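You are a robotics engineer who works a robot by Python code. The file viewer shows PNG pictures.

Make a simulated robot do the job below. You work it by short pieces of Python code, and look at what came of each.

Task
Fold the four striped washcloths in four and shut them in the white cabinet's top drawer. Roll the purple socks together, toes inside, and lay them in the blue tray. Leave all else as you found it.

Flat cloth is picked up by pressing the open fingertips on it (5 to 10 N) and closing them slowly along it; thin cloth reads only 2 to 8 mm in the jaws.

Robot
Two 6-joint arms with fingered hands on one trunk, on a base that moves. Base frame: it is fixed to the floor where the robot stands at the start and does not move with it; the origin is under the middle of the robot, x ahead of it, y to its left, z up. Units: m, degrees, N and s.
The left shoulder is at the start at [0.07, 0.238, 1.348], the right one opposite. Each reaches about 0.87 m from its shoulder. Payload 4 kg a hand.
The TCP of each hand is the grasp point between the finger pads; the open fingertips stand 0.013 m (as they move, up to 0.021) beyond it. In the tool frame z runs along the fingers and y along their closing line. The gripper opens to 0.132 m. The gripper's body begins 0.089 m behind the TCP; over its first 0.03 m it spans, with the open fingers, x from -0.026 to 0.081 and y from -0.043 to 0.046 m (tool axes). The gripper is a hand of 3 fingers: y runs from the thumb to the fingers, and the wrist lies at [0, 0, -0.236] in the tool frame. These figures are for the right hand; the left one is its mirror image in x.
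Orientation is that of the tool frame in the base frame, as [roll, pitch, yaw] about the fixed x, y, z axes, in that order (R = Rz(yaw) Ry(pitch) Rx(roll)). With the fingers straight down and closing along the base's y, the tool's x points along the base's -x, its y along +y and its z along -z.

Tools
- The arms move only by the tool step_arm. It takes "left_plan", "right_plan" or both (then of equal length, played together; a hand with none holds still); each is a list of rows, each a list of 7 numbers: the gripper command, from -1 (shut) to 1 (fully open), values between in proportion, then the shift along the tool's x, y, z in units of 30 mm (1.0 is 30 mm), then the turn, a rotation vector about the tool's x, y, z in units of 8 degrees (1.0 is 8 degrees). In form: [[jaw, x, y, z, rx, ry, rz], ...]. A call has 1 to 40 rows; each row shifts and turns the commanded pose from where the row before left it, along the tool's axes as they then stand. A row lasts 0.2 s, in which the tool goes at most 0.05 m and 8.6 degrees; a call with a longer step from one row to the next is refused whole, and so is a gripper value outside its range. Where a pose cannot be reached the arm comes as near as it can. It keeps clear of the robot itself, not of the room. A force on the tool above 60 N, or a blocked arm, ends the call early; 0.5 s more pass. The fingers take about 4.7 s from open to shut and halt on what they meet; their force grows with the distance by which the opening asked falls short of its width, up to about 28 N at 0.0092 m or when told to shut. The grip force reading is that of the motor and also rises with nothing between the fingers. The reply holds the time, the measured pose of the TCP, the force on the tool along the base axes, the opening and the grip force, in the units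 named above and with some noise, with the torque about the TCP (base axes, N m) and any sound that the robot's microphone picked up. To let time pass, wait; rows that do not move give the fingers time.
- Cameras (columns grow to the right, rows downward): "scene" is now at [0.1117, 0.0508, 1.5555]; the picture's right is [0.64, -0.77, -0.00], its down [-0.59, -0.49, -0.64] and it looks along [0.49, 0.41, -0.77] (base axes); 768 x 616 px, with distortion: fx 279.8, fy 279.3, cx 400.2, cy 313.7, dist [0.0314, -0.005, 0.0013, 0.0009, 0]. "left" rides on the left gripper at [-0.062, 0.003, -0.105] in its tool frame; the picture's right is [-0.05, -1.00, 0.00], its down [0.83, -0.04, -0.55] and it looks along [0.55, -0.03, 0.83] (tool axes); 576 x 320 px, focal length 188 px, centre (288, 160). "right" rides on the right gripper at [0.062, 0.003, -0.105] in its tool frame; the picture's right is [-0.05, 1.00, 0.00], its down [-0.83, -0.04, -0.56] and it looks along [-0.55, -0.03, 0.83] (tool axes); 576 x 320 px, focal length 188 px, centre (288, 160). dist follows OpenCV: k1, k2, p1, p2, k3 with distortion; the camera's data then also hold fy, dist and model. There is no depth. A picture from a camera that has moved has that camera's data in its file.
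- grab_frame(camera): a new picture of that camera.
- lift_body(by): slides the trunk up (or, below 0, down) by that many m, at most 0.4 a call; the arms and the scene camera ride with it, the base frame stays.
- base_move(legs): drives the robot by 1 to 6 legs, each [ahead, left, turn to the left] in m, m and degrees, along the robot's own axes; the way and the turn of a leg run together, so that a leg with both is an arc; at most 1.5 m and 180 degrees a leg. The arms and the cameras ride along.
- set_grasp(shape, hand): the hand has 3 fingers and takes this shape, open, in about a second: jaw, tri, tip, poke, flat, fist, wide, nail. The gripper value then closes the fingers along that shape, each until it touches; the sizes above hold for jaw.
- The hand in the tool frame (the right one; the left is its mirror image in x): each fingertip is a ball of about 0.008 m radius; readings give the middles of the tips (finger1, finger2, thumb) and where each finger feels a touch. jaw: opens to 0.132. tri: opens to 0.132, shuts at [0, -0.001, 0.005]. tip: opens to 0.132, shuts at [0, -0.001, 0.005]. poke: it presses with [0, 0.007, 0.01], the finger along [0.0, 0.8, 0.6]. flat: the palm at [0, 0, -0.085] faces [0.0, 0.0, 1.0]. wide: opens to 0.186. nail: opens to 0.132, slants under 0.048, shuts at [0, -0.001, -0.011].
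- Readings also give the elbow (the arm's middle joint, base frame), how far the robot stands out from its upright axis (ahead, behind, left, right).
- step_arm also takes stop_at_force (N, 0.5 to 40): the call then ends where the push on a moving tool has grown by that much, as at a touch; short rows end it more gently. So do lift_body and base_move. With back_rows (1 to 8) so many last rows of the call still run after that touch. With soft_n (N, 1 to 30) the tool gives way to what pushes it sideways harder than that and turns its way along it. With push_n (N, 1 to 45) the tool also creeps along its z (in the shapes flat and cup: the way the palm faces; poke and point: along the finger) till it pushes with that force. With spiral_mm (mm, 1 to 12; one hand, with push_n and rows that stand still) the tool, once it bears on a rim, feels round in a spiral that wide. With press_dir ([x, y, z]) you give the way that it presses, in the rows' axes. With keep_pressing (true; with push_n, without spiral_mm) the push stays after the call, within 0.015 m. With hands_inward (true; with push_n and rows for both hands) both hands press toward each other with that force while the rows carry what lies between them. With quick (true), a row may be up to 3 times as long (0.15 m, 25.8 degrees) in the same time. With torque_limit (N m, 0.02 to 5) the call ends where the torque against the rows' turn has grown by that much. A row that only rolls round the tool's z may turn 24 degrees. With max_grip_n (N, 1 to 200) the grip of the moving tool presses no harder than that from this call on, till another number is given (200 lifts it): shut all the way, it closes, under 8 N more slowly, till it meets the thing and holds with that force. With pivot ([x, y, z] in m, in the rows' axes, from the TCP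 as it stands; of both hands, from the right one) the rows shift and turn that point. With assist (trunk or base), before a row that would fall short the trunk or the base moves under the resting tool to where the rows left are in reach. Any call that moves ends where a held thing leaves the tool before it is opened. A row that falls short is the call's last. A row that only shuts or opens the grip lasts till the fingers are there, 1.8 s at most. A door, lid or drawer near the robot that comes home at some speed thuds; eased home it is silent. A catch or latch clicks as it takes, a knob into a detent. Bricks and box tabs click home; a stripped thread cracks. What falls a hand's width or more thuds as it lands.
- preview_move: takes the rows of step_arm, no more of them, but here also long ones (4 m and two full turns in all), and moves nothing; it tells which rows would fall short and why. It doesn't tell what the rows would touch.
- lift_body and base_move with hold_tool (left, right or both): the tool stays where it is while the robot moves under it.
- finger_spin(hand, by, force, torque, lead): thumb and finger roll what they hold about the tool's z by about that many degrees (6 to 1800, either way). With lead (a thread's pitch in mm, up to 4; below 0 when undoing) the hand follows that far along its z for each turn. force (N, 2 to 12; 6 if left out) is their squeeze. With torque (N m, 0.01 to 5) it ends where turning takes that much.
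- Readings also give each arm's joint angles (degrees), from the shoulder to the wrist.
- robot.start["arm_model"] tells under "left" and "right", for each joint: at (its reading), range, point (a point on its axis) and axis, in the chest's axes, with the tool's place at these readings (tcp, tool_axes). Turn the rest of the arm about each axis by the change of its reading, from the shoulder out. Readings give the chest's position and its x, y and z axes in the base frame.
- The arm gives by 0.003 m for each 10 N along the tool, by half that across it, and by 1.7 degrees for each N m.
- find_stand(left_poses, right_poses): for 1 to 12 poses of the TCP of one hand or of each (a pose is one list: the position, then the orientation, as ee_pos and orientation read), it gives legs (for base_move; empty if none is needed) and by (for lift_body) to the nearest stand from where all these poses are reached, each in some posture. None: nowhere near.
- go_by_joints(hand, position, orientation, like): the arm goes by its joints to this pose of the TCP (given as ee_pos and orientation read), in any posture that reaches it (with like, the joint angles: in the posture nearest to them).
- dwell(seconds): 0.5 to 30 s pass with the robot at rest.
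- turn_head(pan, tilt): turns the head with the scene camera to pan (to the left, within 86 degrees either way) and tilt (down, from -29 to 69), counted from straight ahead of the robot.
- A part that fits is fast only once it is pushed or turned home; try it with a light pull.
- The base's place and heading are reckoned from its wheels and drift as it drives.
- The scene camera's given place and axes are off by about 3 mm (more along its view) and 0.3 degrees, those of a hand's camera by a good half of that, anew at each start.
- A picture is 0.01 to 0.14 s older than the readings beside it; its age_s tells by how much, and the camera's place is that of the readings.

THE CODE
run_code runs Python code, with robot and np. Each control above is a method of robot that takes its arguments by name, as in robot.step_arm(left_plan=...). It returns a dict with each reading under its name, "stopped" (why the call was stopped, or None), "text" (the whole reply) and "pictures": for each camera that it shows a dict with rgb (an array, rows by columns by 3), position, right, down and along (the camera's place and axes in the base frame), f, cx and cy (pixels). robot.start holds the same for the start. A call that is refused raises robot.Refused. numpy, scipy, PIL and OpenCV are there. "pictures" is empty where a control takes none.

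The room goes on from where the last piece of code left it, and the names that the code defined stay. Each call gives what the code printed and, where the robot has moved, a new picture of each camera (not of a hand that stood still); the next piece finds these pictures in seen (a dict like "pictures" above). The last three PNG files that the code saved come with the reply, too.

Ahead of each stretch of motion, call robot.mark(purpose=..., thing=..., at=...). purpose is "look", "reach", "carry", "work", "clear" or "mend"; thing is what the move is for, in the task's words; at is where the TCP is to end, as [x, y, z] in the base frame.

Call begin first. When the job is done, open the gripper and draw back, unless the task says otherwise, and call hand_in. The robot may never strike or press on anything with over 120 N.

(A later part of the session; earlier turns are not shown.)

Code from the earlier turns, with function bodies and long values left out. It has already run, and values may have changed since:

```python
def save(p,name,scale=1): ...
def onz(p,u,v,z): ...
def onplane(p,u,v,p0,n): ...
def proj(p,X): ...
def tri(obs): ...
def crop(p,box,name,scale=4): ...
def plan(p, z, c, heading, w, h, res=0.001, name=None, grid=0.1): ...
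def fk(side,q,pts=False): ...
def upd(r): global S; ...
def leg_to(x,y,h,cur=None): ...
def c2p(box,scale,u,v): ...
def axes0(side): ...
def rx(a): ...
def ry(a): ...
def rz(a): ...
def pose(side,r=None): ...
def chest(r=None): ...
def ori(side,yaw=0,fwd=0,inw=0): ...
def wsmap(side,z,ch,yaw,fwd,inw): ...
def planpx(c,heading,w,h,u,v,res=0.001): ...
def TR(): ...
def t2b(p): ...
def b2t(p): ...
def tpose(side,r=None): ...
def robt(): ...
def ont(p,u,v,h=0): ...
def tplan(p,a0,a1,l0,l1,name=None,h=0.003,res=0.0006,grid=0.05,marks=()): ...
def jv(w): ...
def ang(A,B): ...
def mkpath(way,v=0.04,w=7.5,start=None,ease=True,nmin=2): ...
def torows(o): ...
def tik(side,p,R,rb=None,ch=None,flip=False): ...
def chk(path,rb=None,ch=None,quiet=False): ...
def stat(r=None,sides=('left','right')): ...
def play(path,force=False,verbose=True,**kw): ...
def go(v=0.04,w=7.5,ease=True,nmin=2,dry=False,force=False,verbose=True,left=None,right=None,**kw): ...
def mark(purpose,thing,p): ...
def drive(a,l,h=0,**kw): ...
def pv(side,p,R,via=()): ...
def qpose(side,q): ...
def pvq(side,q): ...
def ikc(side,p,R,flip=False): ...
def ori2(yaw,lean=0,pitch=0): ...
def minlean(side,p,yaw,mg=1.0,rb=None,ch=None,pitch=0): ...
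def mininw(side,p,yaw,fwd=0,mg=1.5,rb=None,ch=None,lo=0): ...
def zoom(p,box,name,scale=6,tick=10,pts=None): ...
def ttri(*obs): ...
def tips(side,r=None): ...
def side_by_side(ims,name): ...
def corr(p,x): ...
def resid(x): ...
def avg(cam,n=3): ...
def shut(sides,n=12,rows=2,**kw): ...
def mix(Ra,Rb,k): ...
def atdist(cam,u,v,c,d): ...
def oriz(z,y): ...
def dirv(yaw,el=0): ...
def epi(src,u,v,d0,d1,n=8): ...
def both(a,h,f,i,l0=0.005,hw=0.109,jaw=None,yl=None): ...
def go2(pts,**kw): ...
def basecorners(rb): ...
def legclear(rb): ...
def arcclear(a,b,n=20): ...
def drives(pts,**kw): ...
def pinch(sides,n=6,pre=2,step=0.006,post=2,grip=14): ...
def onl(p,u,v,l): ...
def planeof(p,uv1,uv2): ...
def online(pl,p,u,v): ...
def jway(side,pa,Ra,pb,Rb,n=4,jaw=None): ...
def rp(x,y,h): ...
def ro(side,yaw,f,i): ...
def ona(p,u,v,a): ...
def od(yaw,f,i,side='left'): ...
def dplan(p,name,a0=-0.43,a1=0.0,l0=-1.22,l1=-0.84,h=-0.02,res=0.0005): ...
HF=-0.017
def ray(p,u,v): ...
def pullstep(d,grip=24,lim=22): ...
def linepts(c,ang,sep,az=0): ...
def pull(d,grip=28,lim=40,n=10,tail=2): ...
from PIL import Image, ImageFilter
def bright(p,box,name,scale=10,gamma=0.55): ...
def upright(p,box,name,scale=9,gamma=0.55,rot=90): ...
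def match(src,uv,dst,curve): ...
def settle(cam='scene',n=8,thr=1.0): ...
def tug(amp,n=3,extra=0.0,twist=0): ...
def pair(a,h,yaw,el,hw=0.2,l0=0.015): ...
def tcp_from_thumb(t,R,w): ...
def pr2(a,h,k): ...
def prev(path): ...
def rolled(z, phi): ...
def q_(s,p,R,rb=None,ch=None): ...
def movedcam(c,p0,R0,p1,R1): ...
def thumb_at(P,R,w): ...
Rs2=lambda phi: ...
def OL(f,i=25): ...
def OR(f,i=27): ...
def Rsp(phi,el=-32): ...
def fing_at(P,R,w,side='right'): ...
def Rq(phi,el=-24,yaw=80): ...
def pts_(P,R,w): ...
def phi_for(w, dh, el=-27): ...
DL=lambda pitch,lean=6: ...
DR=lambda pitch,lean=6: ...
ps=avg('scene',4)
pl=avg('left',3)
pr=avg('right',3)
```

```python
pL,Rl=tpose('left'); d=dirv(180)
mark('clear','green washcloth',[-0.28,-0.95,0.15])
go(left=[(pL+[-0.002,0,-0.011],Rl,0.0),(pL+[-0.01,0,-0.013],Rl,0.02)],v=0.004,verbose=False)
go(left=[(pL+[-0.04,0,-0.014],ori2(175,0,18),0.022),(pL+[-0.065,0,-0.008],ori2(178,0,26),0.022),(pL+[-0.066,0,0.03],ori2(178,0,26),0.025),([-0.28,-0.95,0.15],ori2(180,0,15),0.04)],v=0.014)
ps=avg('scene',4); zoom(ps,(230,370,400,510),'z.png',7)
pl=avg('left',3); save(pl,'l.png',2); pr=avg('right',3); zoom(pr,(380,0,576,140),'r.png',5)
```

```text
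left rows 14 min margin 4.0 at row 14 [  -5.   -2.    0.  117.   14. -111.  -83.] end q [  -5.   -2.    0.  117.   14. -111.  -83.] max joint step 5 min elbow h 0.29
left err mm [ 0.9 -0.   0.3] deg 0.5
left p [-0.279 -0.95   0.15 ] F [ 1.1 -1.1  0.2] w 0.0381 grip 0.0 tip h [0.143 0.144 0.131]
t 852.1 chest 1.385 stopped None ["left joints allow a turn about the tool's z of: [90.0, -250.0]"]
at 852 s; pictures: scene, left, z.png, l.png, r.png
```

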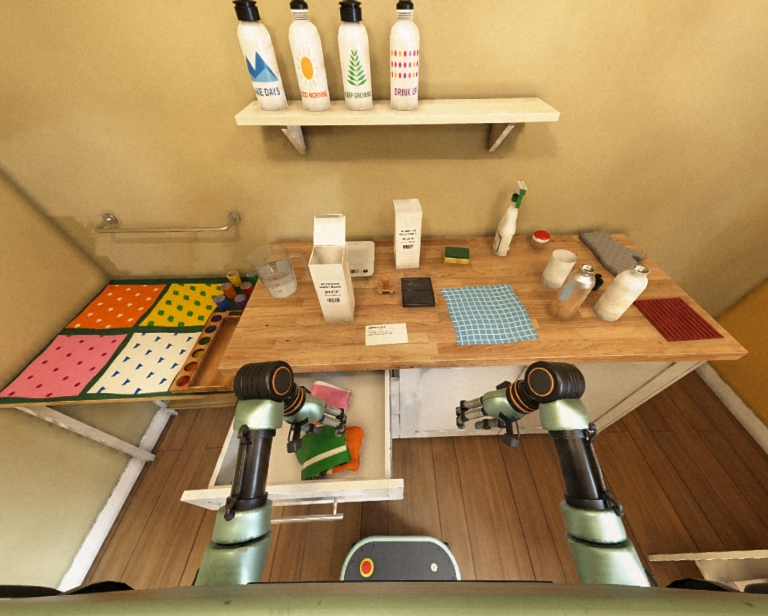

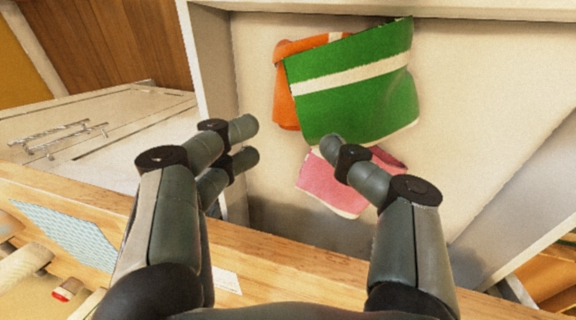

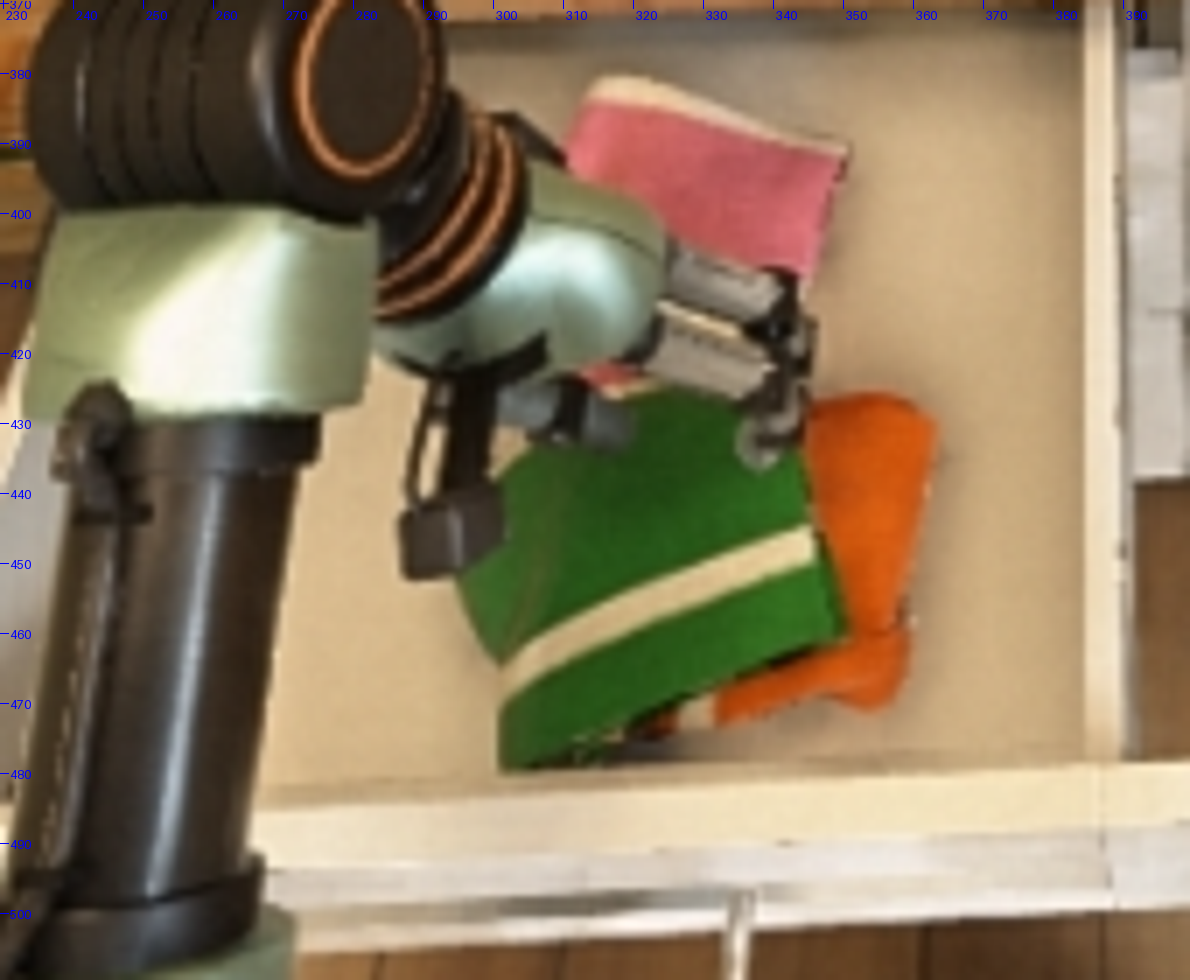

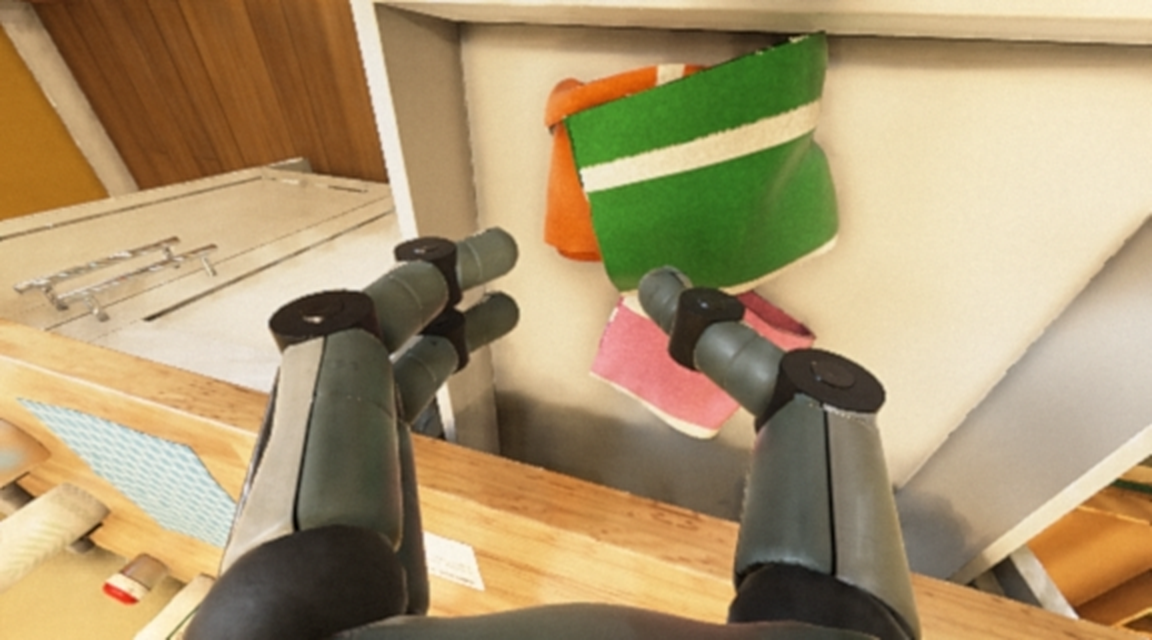

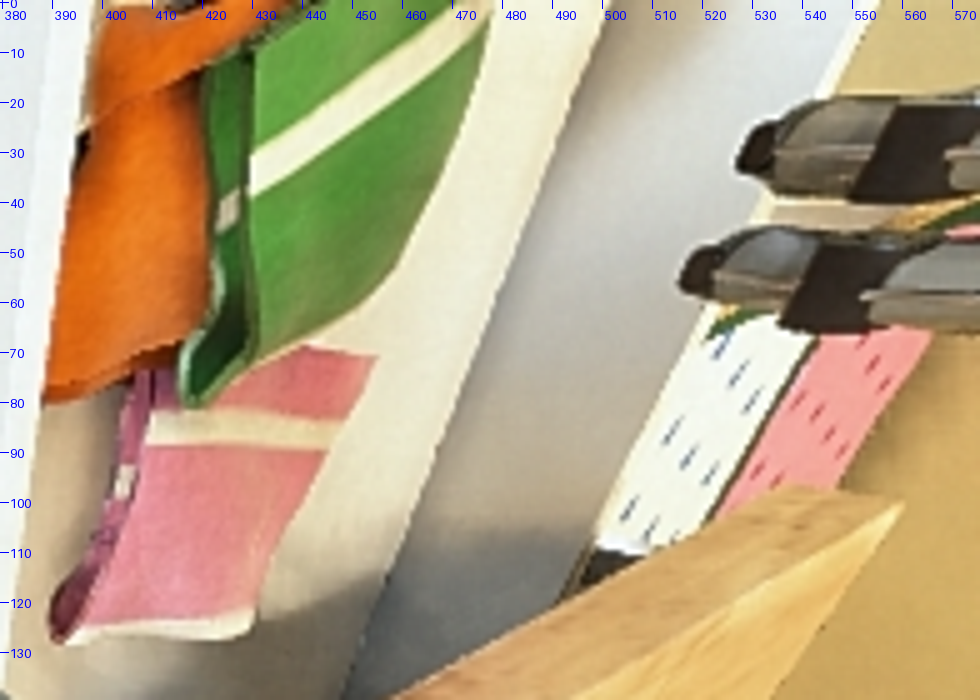

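```python
ps=avg('scene',6); pl=avg('left',5); pr=avg('right',5)
for n,a in dict(corner=((ps,350.3,460.3),(pl,282.5,60.5)), stripe_end=((ps,345.3,447.3),(pl,291.5,89.5),(pr,429.5,35)), foldnear=((ps,301,479),(pl,412,17)), foldstripe=((ps,301,467),(pl,409,58)), farfold=((pl,306,143),(pr,418,80))).items():
    X,e=ttri(*a); print(n,np.round(X,3),np.round(e,1))
print(ont(pl,418,118,HF+0.012),ont(pl,407,70,HF+0.012))
dplan(pl,'a.png',a0=-0.42,a1=-0.1,l0=-1.10,l1=-0.84,h=0.04,res=0.0004)
```

```text
corner [-0.321 -0.912  0.025] [0.3 0.7]
stripe_end [-0.306 -0.94   0.037] [0.3 0.4 0.4]
foldnear [-0.208 -0.871  0.04 ] [0.  0.2]
foldstripe [-0.196 -0.901  0.023] [0.5 1.3]
farfold [-0.285 -1.014  0.021] [1.1 0.8]
[-0.155 -0.966 -0.005] [-0.186 -0.914 -0.005]
at 852 s; pictures: a.png
```

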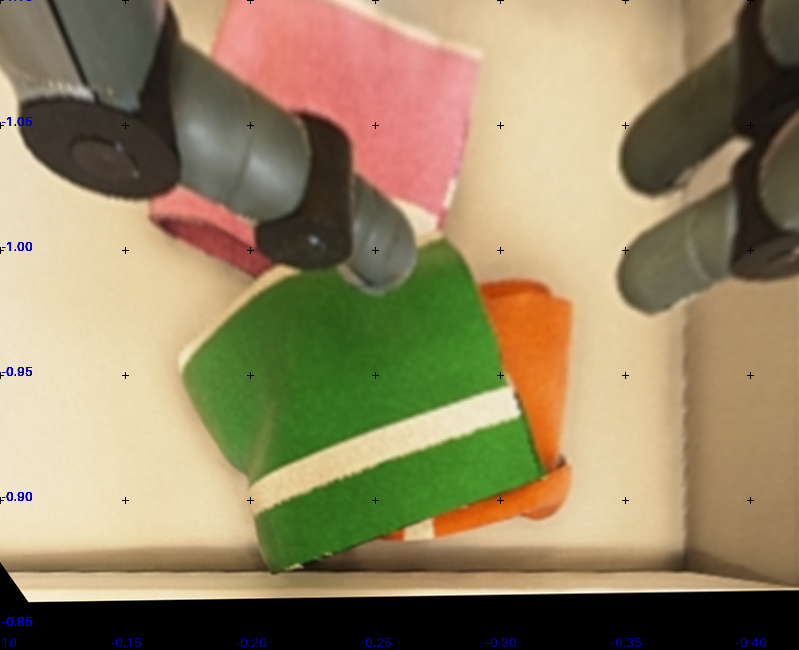

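```python
Rp=ori2(190,0,3); w=0.045
mark('work','green and orange washcloths',[-0.245,-0.94,0.02])
go(left=[([-0.245,-0.938,0.065],Rp,w)],v=0.025,verbose=False)
r=go(left=[([-0.245,-0.938,0.005],Rp,w)],v=0.006,ease=False,stop_at_force=12)
print(tips('left'))
pl=avg('left',3); save(pl,'l.png',2)
```

```text
left rows 10 min margin 4.7 at row 1 [-10.  -5.   0. 106.  -2. -96. -79.] end q [ -9.  -4.   0.  96.  -1. -86. -78.] max joint step 1 min elbow h 0.29
left err mm [ 0.9 -1.3 17.4] deg 0.6
left p [-0.244 -0.939  0.022] F [1.8 0.5 7.4] w 0.0451 grip 0.0 tip h [0.011 0.011 0.009]
t 856.8 chest 1.385 stopped stopped in row 10 (left hand): the force on the tool changed by as much as was asked; the commanded pose now lies on the row's line, as far along as the tool got ["left joints allow a turn about the tool's z of: [90.0, -250.0]", "stopped in row 10 (left hand): the force on the tool changed by as much as was asked; the commanded pose now lies on the row's line, as far along as the tool got"]
[[-0.276 -0.934  0.019]
 [-0.271 -0.956  0.019]
 [-0.214 -0.934  0.017]]
at 857 s; pictures: scene, left, l.png
```

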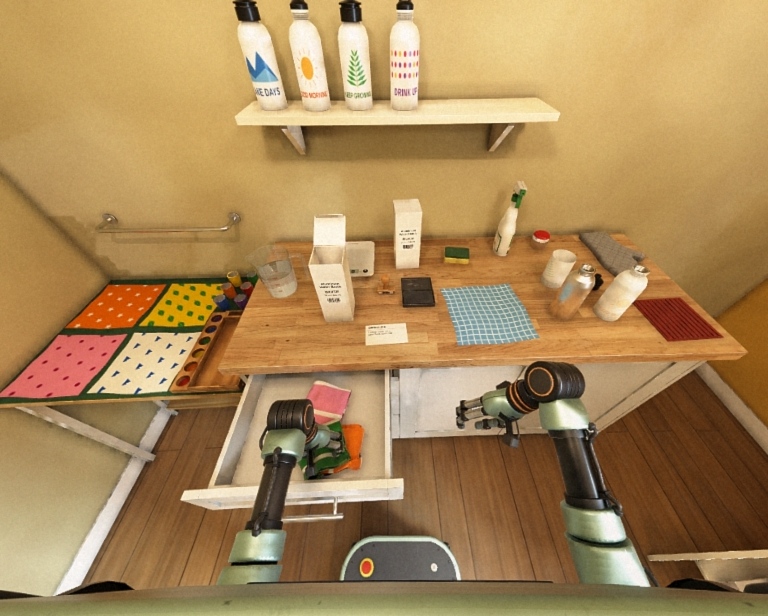

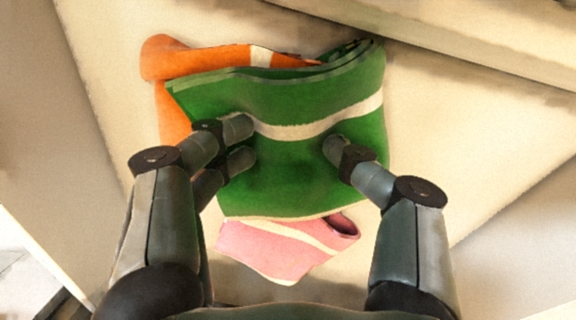

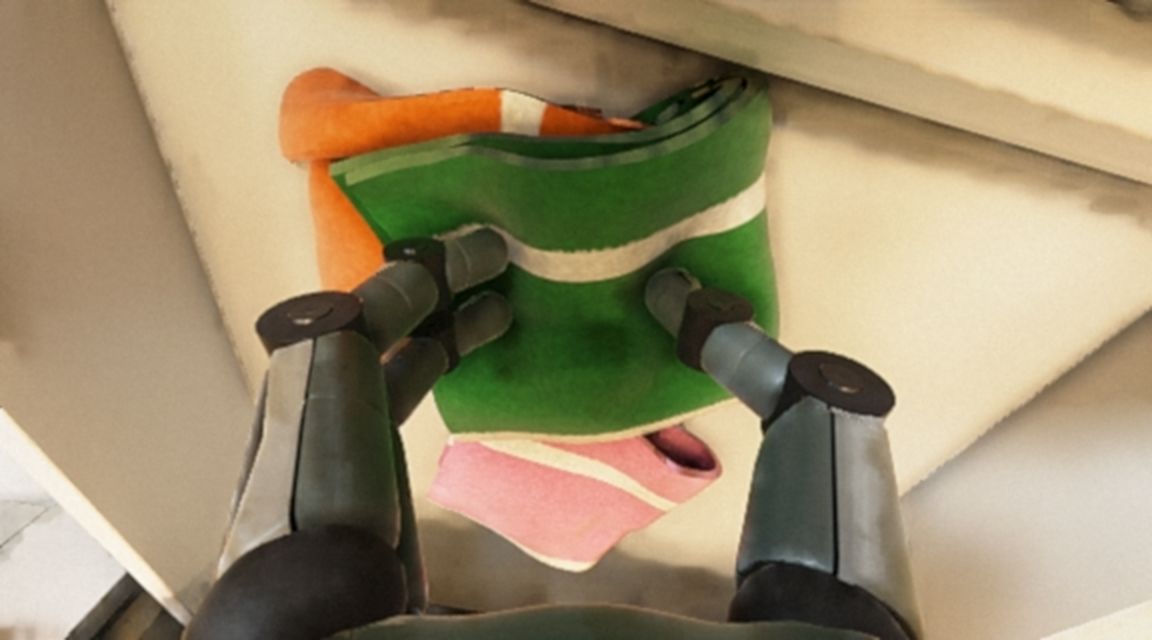

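```python
mark('clear','green washcloth',[-0.2,-0.95,0.19])
pL,Rl=tpose('left')
go(left=[(pL+[0,0,0.06],Rl,0.045),([-0.19,-0.95,0.19],ori2(185,0,15),0.05)],v=0.03)
ps=avg('scene',6); pl=avg('left',5); pr=avg('right',5)
zoom(ps,(270,370,400,500),'z.png',8); save(pl,'l.png',2); zoom(pr,(380,0,520,140),'r.png',6)
```

```text
left rows 9 min margin 5.2 at row 3 [ -9.  -4.   0. 109.  -1. -99. -78.] end q [  -5.   28.    0.  121.   44. -106.  -63.] max joint step 11 min elbow h 0.29
left err mm [-0.6 -0.4 -2.2] deg 0.6
left p [-0.191 -0.95   0.188] F [ 1.  -0.7  0.1] w 0.049 grip 0.0 tip h [0.182 0.183 0.168]
t 858.9 chest 1.385 stopped None ["left joints allow a turn about the tool's z of: [100.0, -230.0]"]
at 859 s; pictures: scene, left, z.png, l.png, r.png
```

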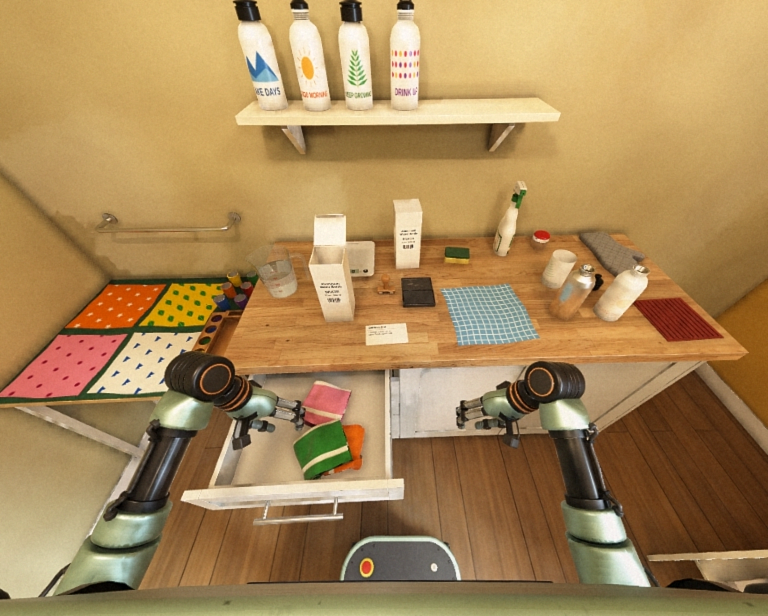

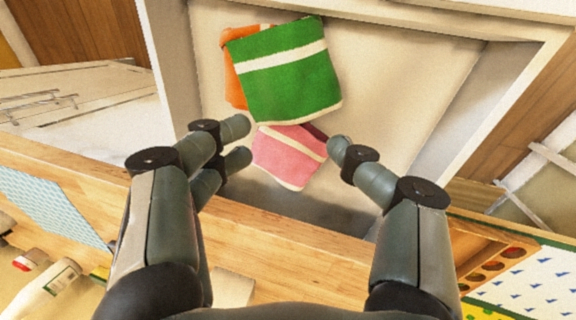

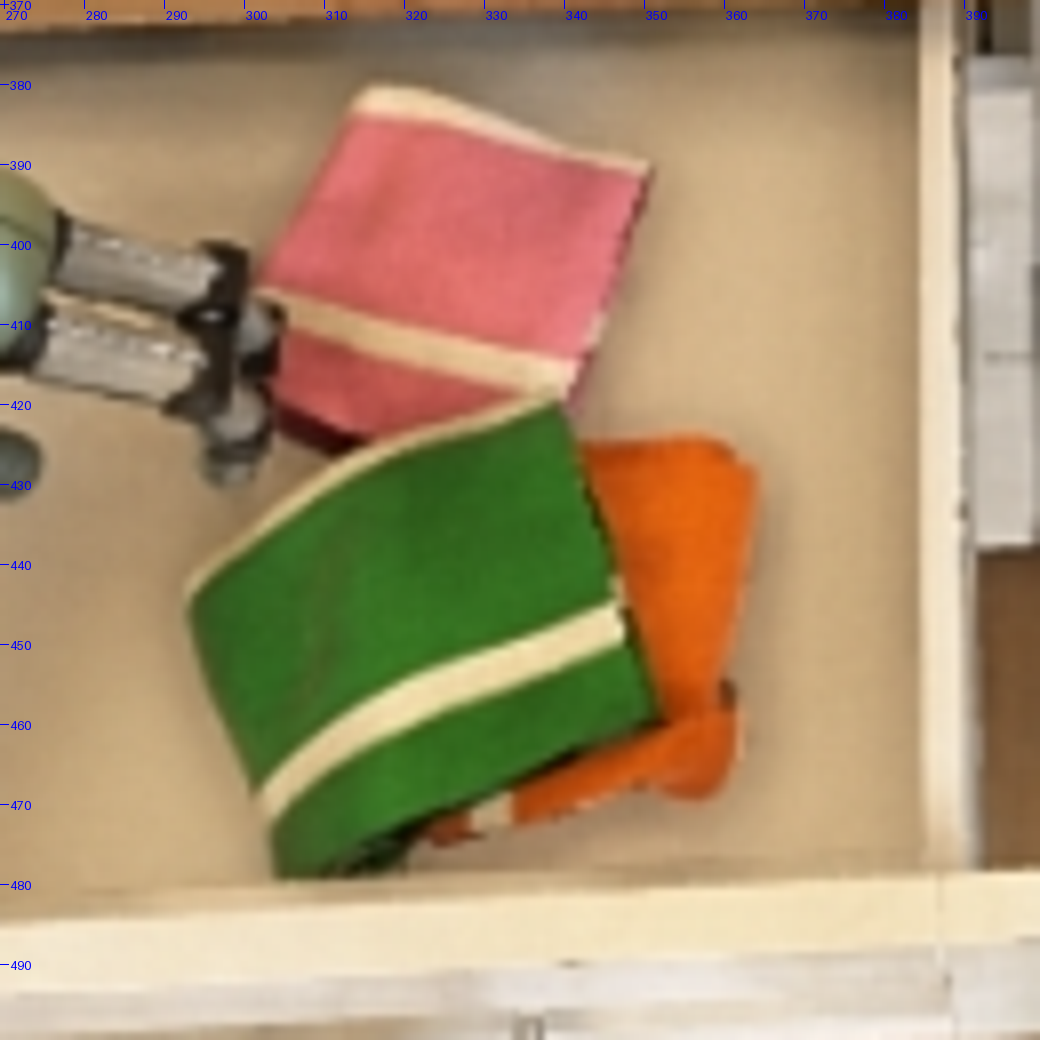

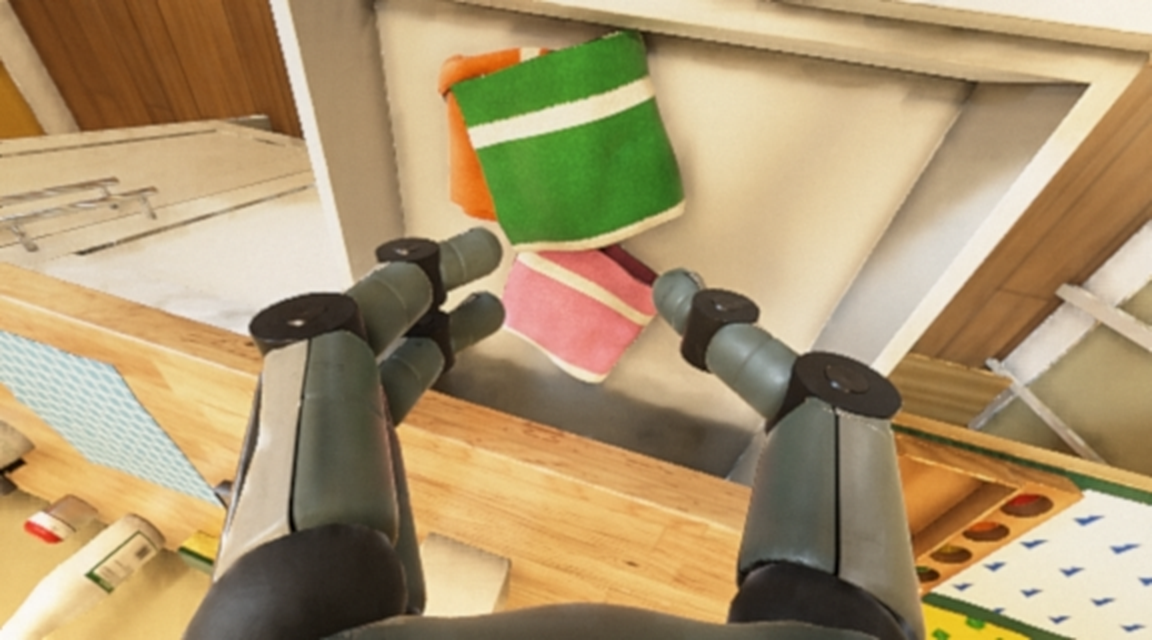

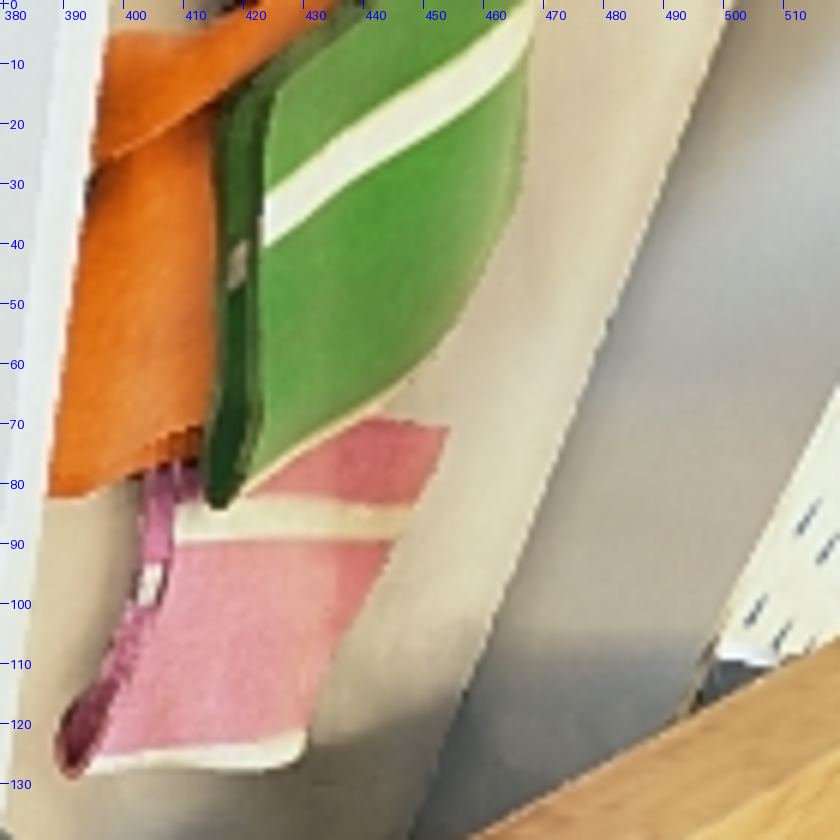

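```python
print(ttri((pl,235.5,68.5),(pr,423.5,36),(ps,347,447)))
r0=tuple(robt()); W2=(-0.46,-0.28,-48); W1=(-0.32,-0.025,-2); W0=(-0.058,-0.022,0)
print(arcclear(r0,W2),arcclear(W2,W1),arcclear(W1,W0))
mark('reach','grey washcloth',[0.70,-0.15,0.05])
drives([W2,W1,W0])
upd(robot.lift_body(by=-0.08))
print(tpose('left')[0],tpose('right')[0])
ps=avg('scene',8); zoom(ps,(370,270,500,360),'z.png',9)
tplan(ps,0.58,0.86,-0.34,0.06,'a.png',h=0.015,res=0.0004)
```

```text
(array([-0.309, -0.941,  0.03 ]), array([0.5, 0.6, 0.5]))
0.168 0.109 0.024
robot at [-0.063 -0.019  0.8  ] None
[0.306 0.241 0.108] [ 0.326 -0.179  0.081]
at 867 s; pictures: scene, right, left, z.png, a.png
```

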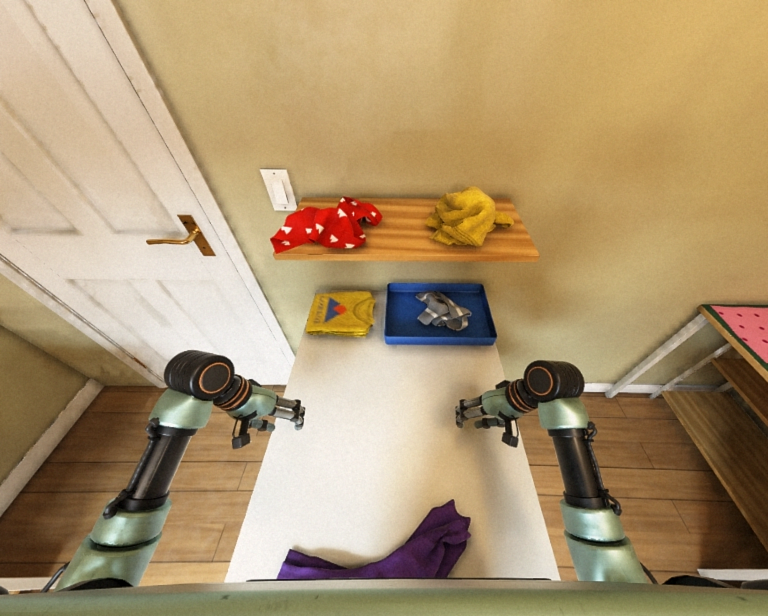

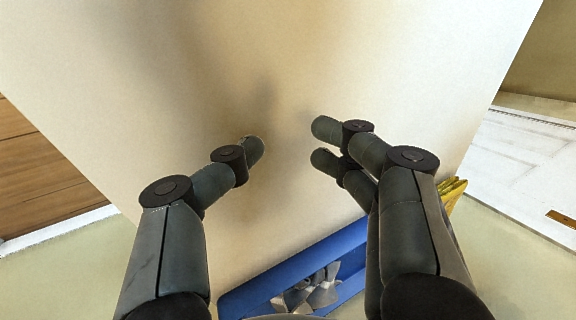

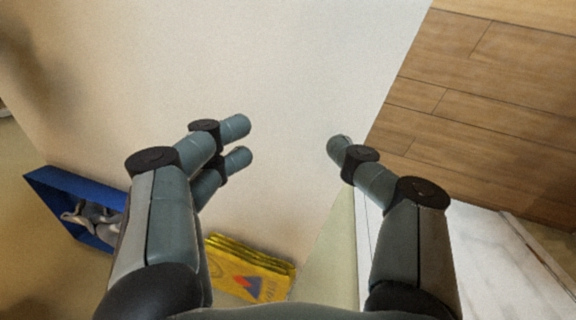

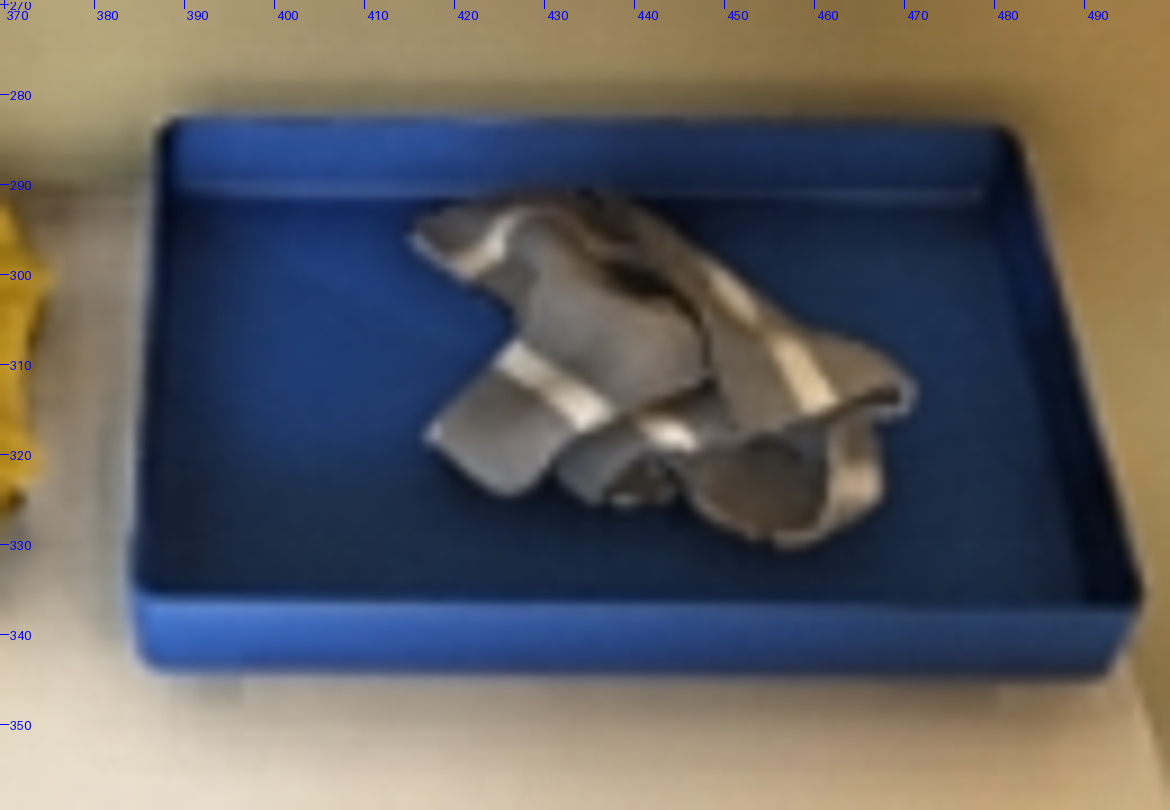

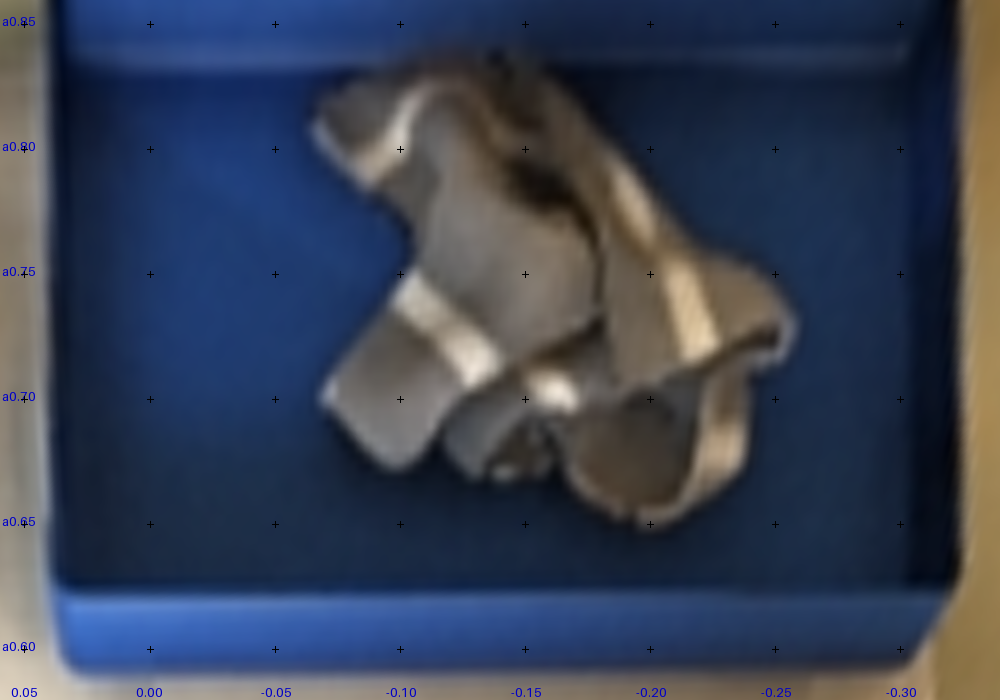

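```python
Rg=ori2(15,0,55)
print(np.round(Rg,2),q_('right',[0.57,-0.15,0.12],Rg),q_('right',[0.70,-0.09,0.03],Rg))
mark('reach','grey washcloth',[0.60,-0.14,0.11])
go(right=[([0.46,-0.165,0.12],mix(tpose('right')[1],Rg,0.6),0.04),([0.605,-0.135,0.115],Rg,0.045)],v=0.04)
pr=avg('right',5); save(pr,'r.png',2.2)
ps=avg('scene',4)
```

```text
[[-0.26  0.55  0.79]
 [ 0.97  0.15  0.21]
 [ 0.    0.82 -0.57]] [  6 -10   0  97   7 -50 -20] m-0 [ 41 -10   0  27   6 -14 -17] m6
right rows 13 min margin -1.2 at row 13 [ 12. -11.   0.  88.   5. -47. -19.] end q [ 12. -11.   0.  88.   5. -47. -19.] max joint step 6 min elbow h 0.21
right rows 13 min margin -1.2 at row 13 [ 12. -11.   0.  88.   5. -47. -19.] end q [ 12. -11.   0.  88.   5. -47. -19.] max joint step 6 min elbow h 0.21
Traceback (most recent call last):
  File "code331", line 4, in <module>
    go(right=[([0.46,-0.165,0.12],mix(tpose('right')[1],Rg,0.6),0.04),([0.605,-0.135,0.115],Rg,0.045)],v=0.04)
    ~~^^^^^^^^^^^^^^^^^^^^^^^^^^^^^^^^^^^^^^^^^^^^^^^^^^^^^^^^^^^^^^^^^^^^^^^^^^^^^^^^^^^^^^^^^^^^^^^^^^^^^^^^
  File "code14", line 83, in go
    return play(path,force=force,verbose=verbose,**kw)
  File "code14", line 68, in play
    chk(path); raise RuntimeError('path not feasible')
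               ^^^^^^^^^^^^^^^^^^^^^^^^^^^^^^^^^^^^^^^
RuntimeError: path not feasible
at 867 s; pictures: none, as the robot has not moved
```

```python
Rg=ori2(25,0,55)
go(right=[([0.46,-0.17,0.12],mix(tpose('right')[1],Rg,0.6),0.04),([0.61,-0.145,0.115],Rg,0.045)],v=0.04)
pr=avg('right',5); save(pr,'r.png',2.2)
ps=avg('scene',4)
```

```text
right rows 12 min margin 5.6 at row 12 [ 15.  -4.   0.  85.  22. -50. -31.] end q [ 15.  -4.   0.  85.  22. -50. -31.] max joint step 6 min elbow h 0.21
right err mm [-0.7 -0.2 -0.8] deg 0.2
right p [ 0.609 -0.145  0.114] F [ 0.   0.2 -0.5] w 0.044 grip 0.1 tip h [0.127 0.128 0.078]
t 870.6 chest 1.305 stopped None ["right joints allow a turn about the tool's z of: [200.0, -140.0]"]
at 871 s; pictures: scene, right, r.png
```

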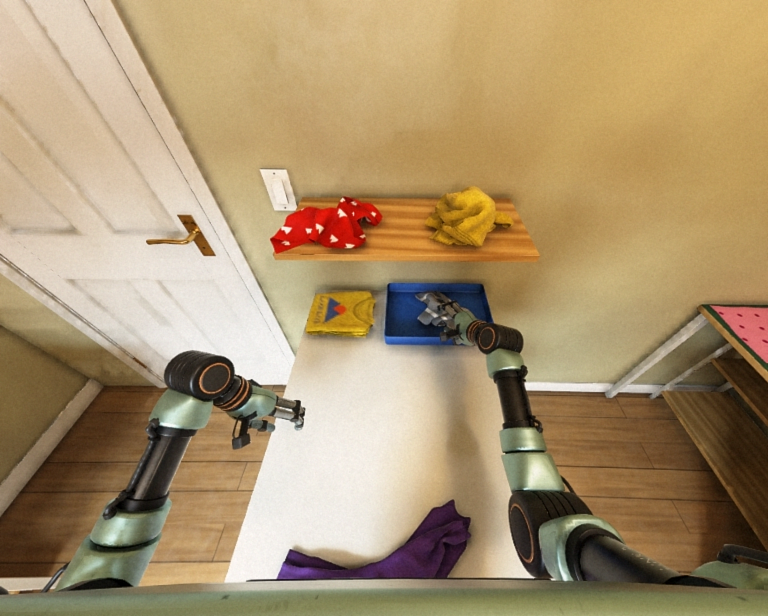

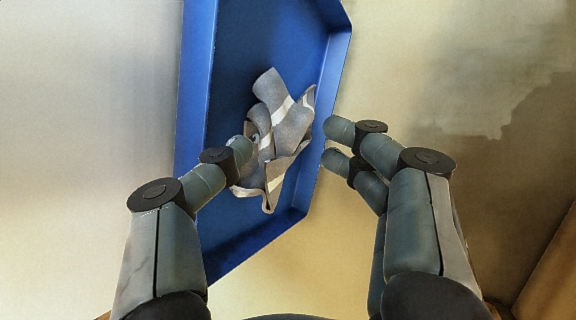

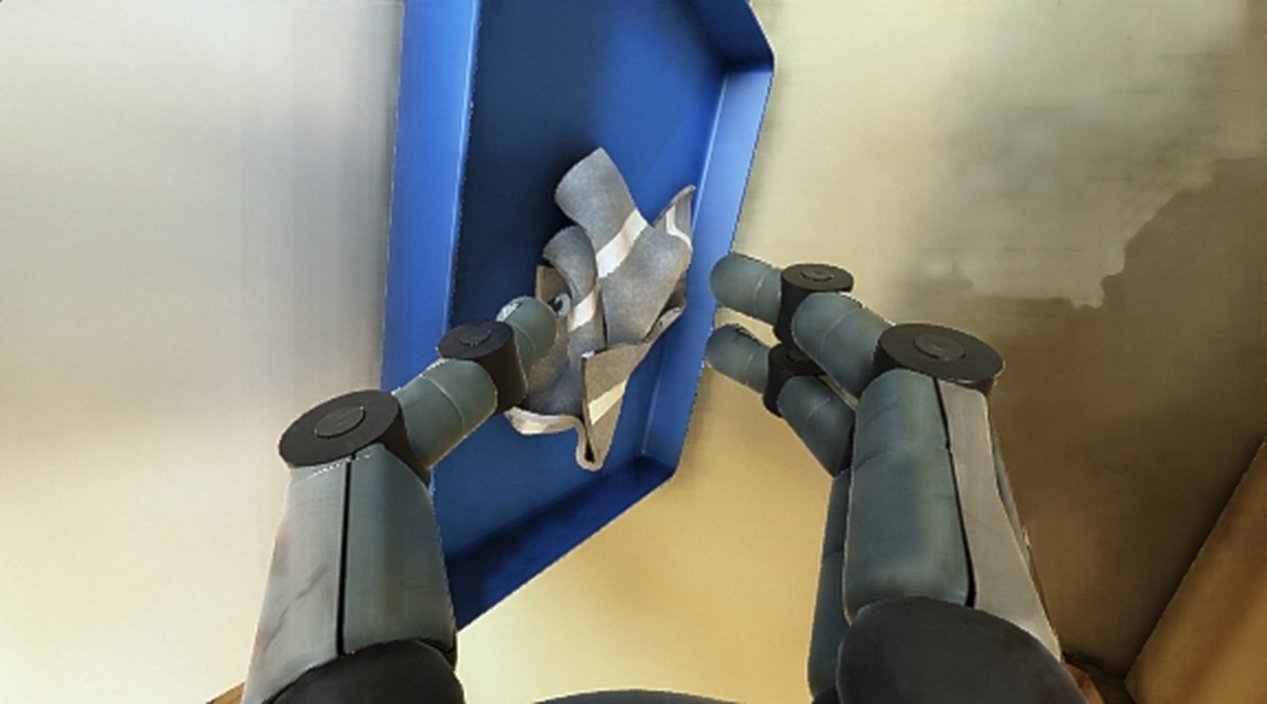

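```python
pr=avg('right',10)
zoom(pr,(220,55,325,225),'r.png',7)
im=np.asarray(pr['rgb']).astype(float)/255
Image.fromarray((255*im**0.8).astype(np.uint8)).crop((215,55,330,225)).resize((115*8,170*8),Image.LANCZOS).rotate(90,expand=True).save('r2.png')
```

```text
at 871 s; pictures: r.png, r2.png
```

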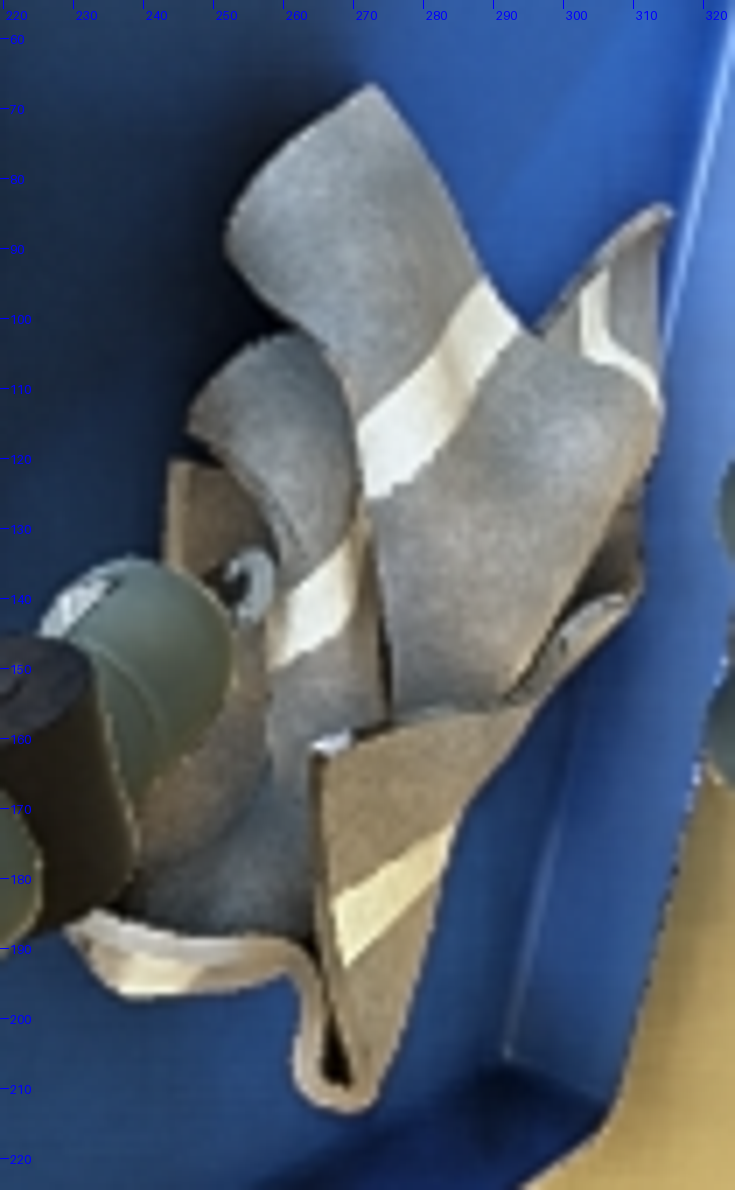

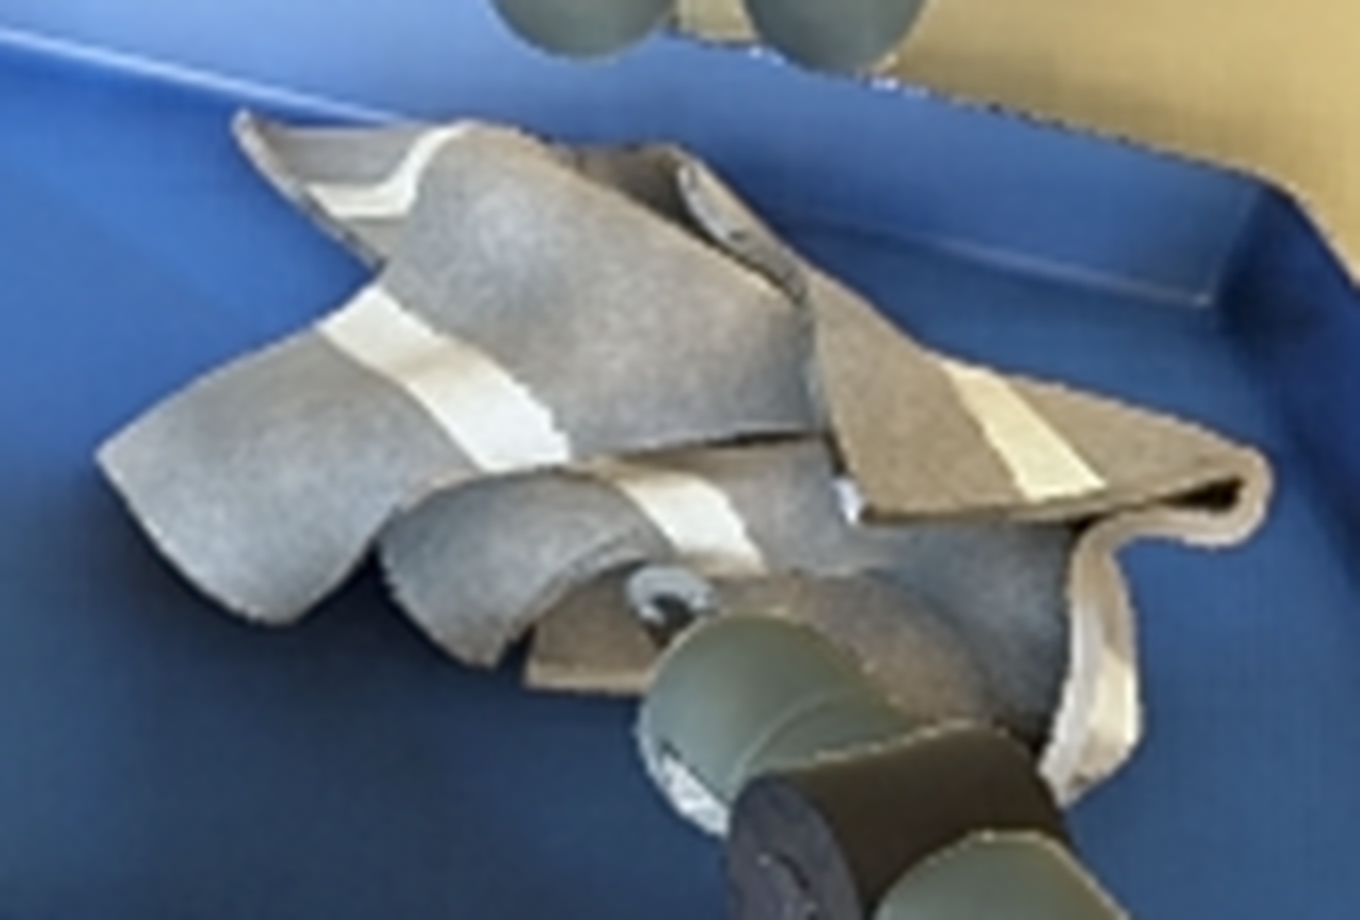

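```python
for n,a in dict(C1=((ps,451.5,319),(pr,264.5,161.5)), s_end=((ps,460.5,315.5),(pr,267.7,188)), loop=((ps,471,313),(pr,268,212)), side=((ps,448.5,310),(pr,280,156)), left1=((ps,417,317.7),(pr,272.5,67)),left2=((ps,415.3,296),(pr,314.5,84.5)), s_fold=((ps,455,307),(pr,283.5,176))).items():
    X,e=ttri(*a); print(n,np.round(X,3),np.round(e,1))
zoom(ps,(400,280,520,370),'z.png',9)
```

```text
C1 [ 0.665 -0.177  0.054] [0.1 0.5]
s_end [ 0.675 -0.208  0.059] [0.4 0.9]
loop [ 0.687 -0.243  0.058] [0.4 1.1]
side [ 0.719 -0.177  0.037] [0.5 1.1]
left1 [ 0.705 -0.069  0.01 ] [0.3 1. ]
left2 [ 0.801 -0.065  0.023] [0. 0.]
s_fold [ 0.717 -0.199  0.052] [1.3 3.1]
at 871 s; pictures: z.png
```

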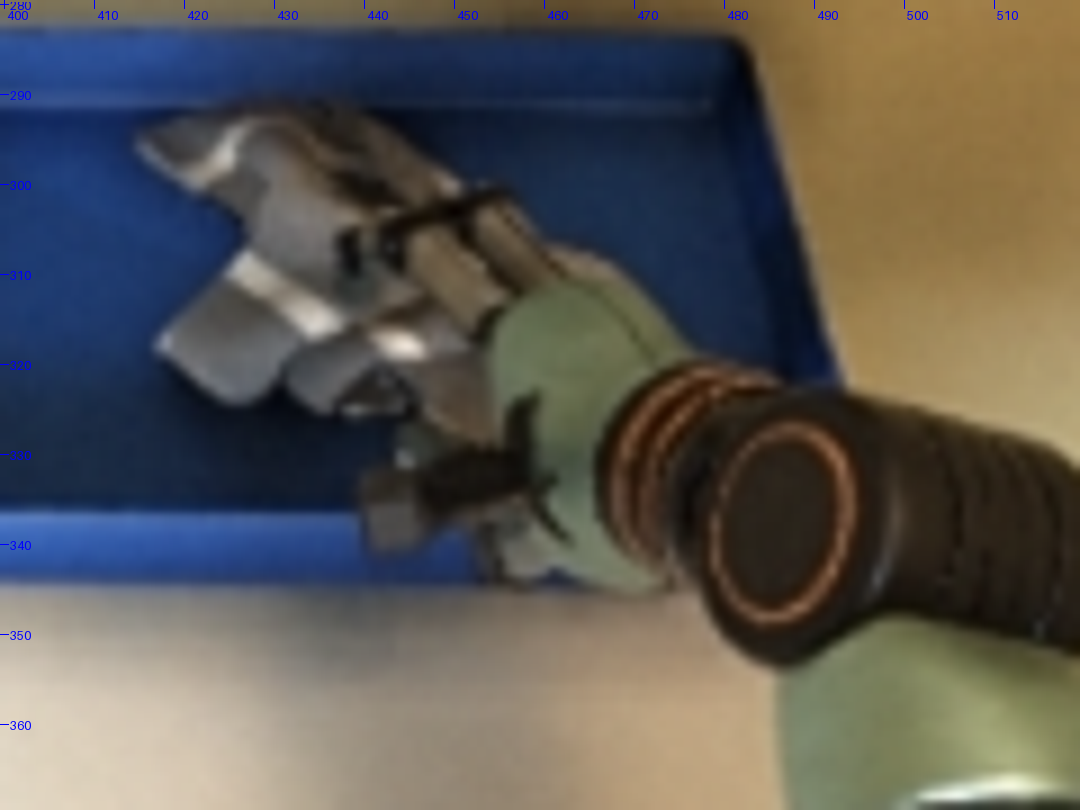

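```python
rb=(-0.066,0.018,8); print(arcclear(tuple(robt()),rb))
Rg=ori2(-32,0,52); w=0.04
G=np.array([0.681,-0.190,0.040]); dg=dirv(-32)
for P in (G-dg*0.05+[0,0,0.02],G-dg*0.03,G): print(q_('right',thumb_at(P,Rg,w),Rg,rb))
print(q_('right',*tpose('right'),rb))
drive(*rb,hold_tool='right')
go(right=[(thumb_at(G-dg*0.055+[0,0,0.025],Rg,w),mix(tpose('right')[1],Rg,0.85),w),(thumb_at(G-dg*0.036+[0,0,0.003],Rg,w),Rg,w)],v=0.02)
pr=avg('right',5); save(pr,'r.png',2.2); print(tips('right'))
```

```text
0.014
[ 24  -9   0  67 -49 -56  56] m3
[ 28  -7   0  58 -49 -52  60] m6
[ 34  -4   0  49 -48 -49  62] m10
[  9  12   0  91  31 -48 -23] m22
robot at [-0.069  0.011  6.9  ] stopped in leg 1: the robot was blocked (the scanner: something stands in the base's way); the commanded pose is now the measured one
right rows 10 min margin 2.1 at row 8 [ 23.  -9.   0.  70. -44. -52.  48.] end q [ 29.  -9.   0.  57. -51. -52.  61.] max joint step 11 min elbow h 0.22
right err mm [0.2 0.5 0.5] deg 0.3
right p [ 0.663 -0.178  0.069] F [0.4 0.7 0.6] w 0.0412 grip 0.0 tip h [0.079 0.08  0.034]
t 876.2 chest 1.305 stopped None ['right_touch: [-, -, [-0.0047, -0.0644, -0.0457]]', "right joints allow a turn about the tool's z of: [110.0, -230.0]", 'stops so far: 1']
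[[ 0.688 -0.179  0.087]
 [ 0.674 -0.2    0.088]
 [ 0.65  -0.17   0.042]]
at 876 s; pictures: scene, right, left, r.png
```

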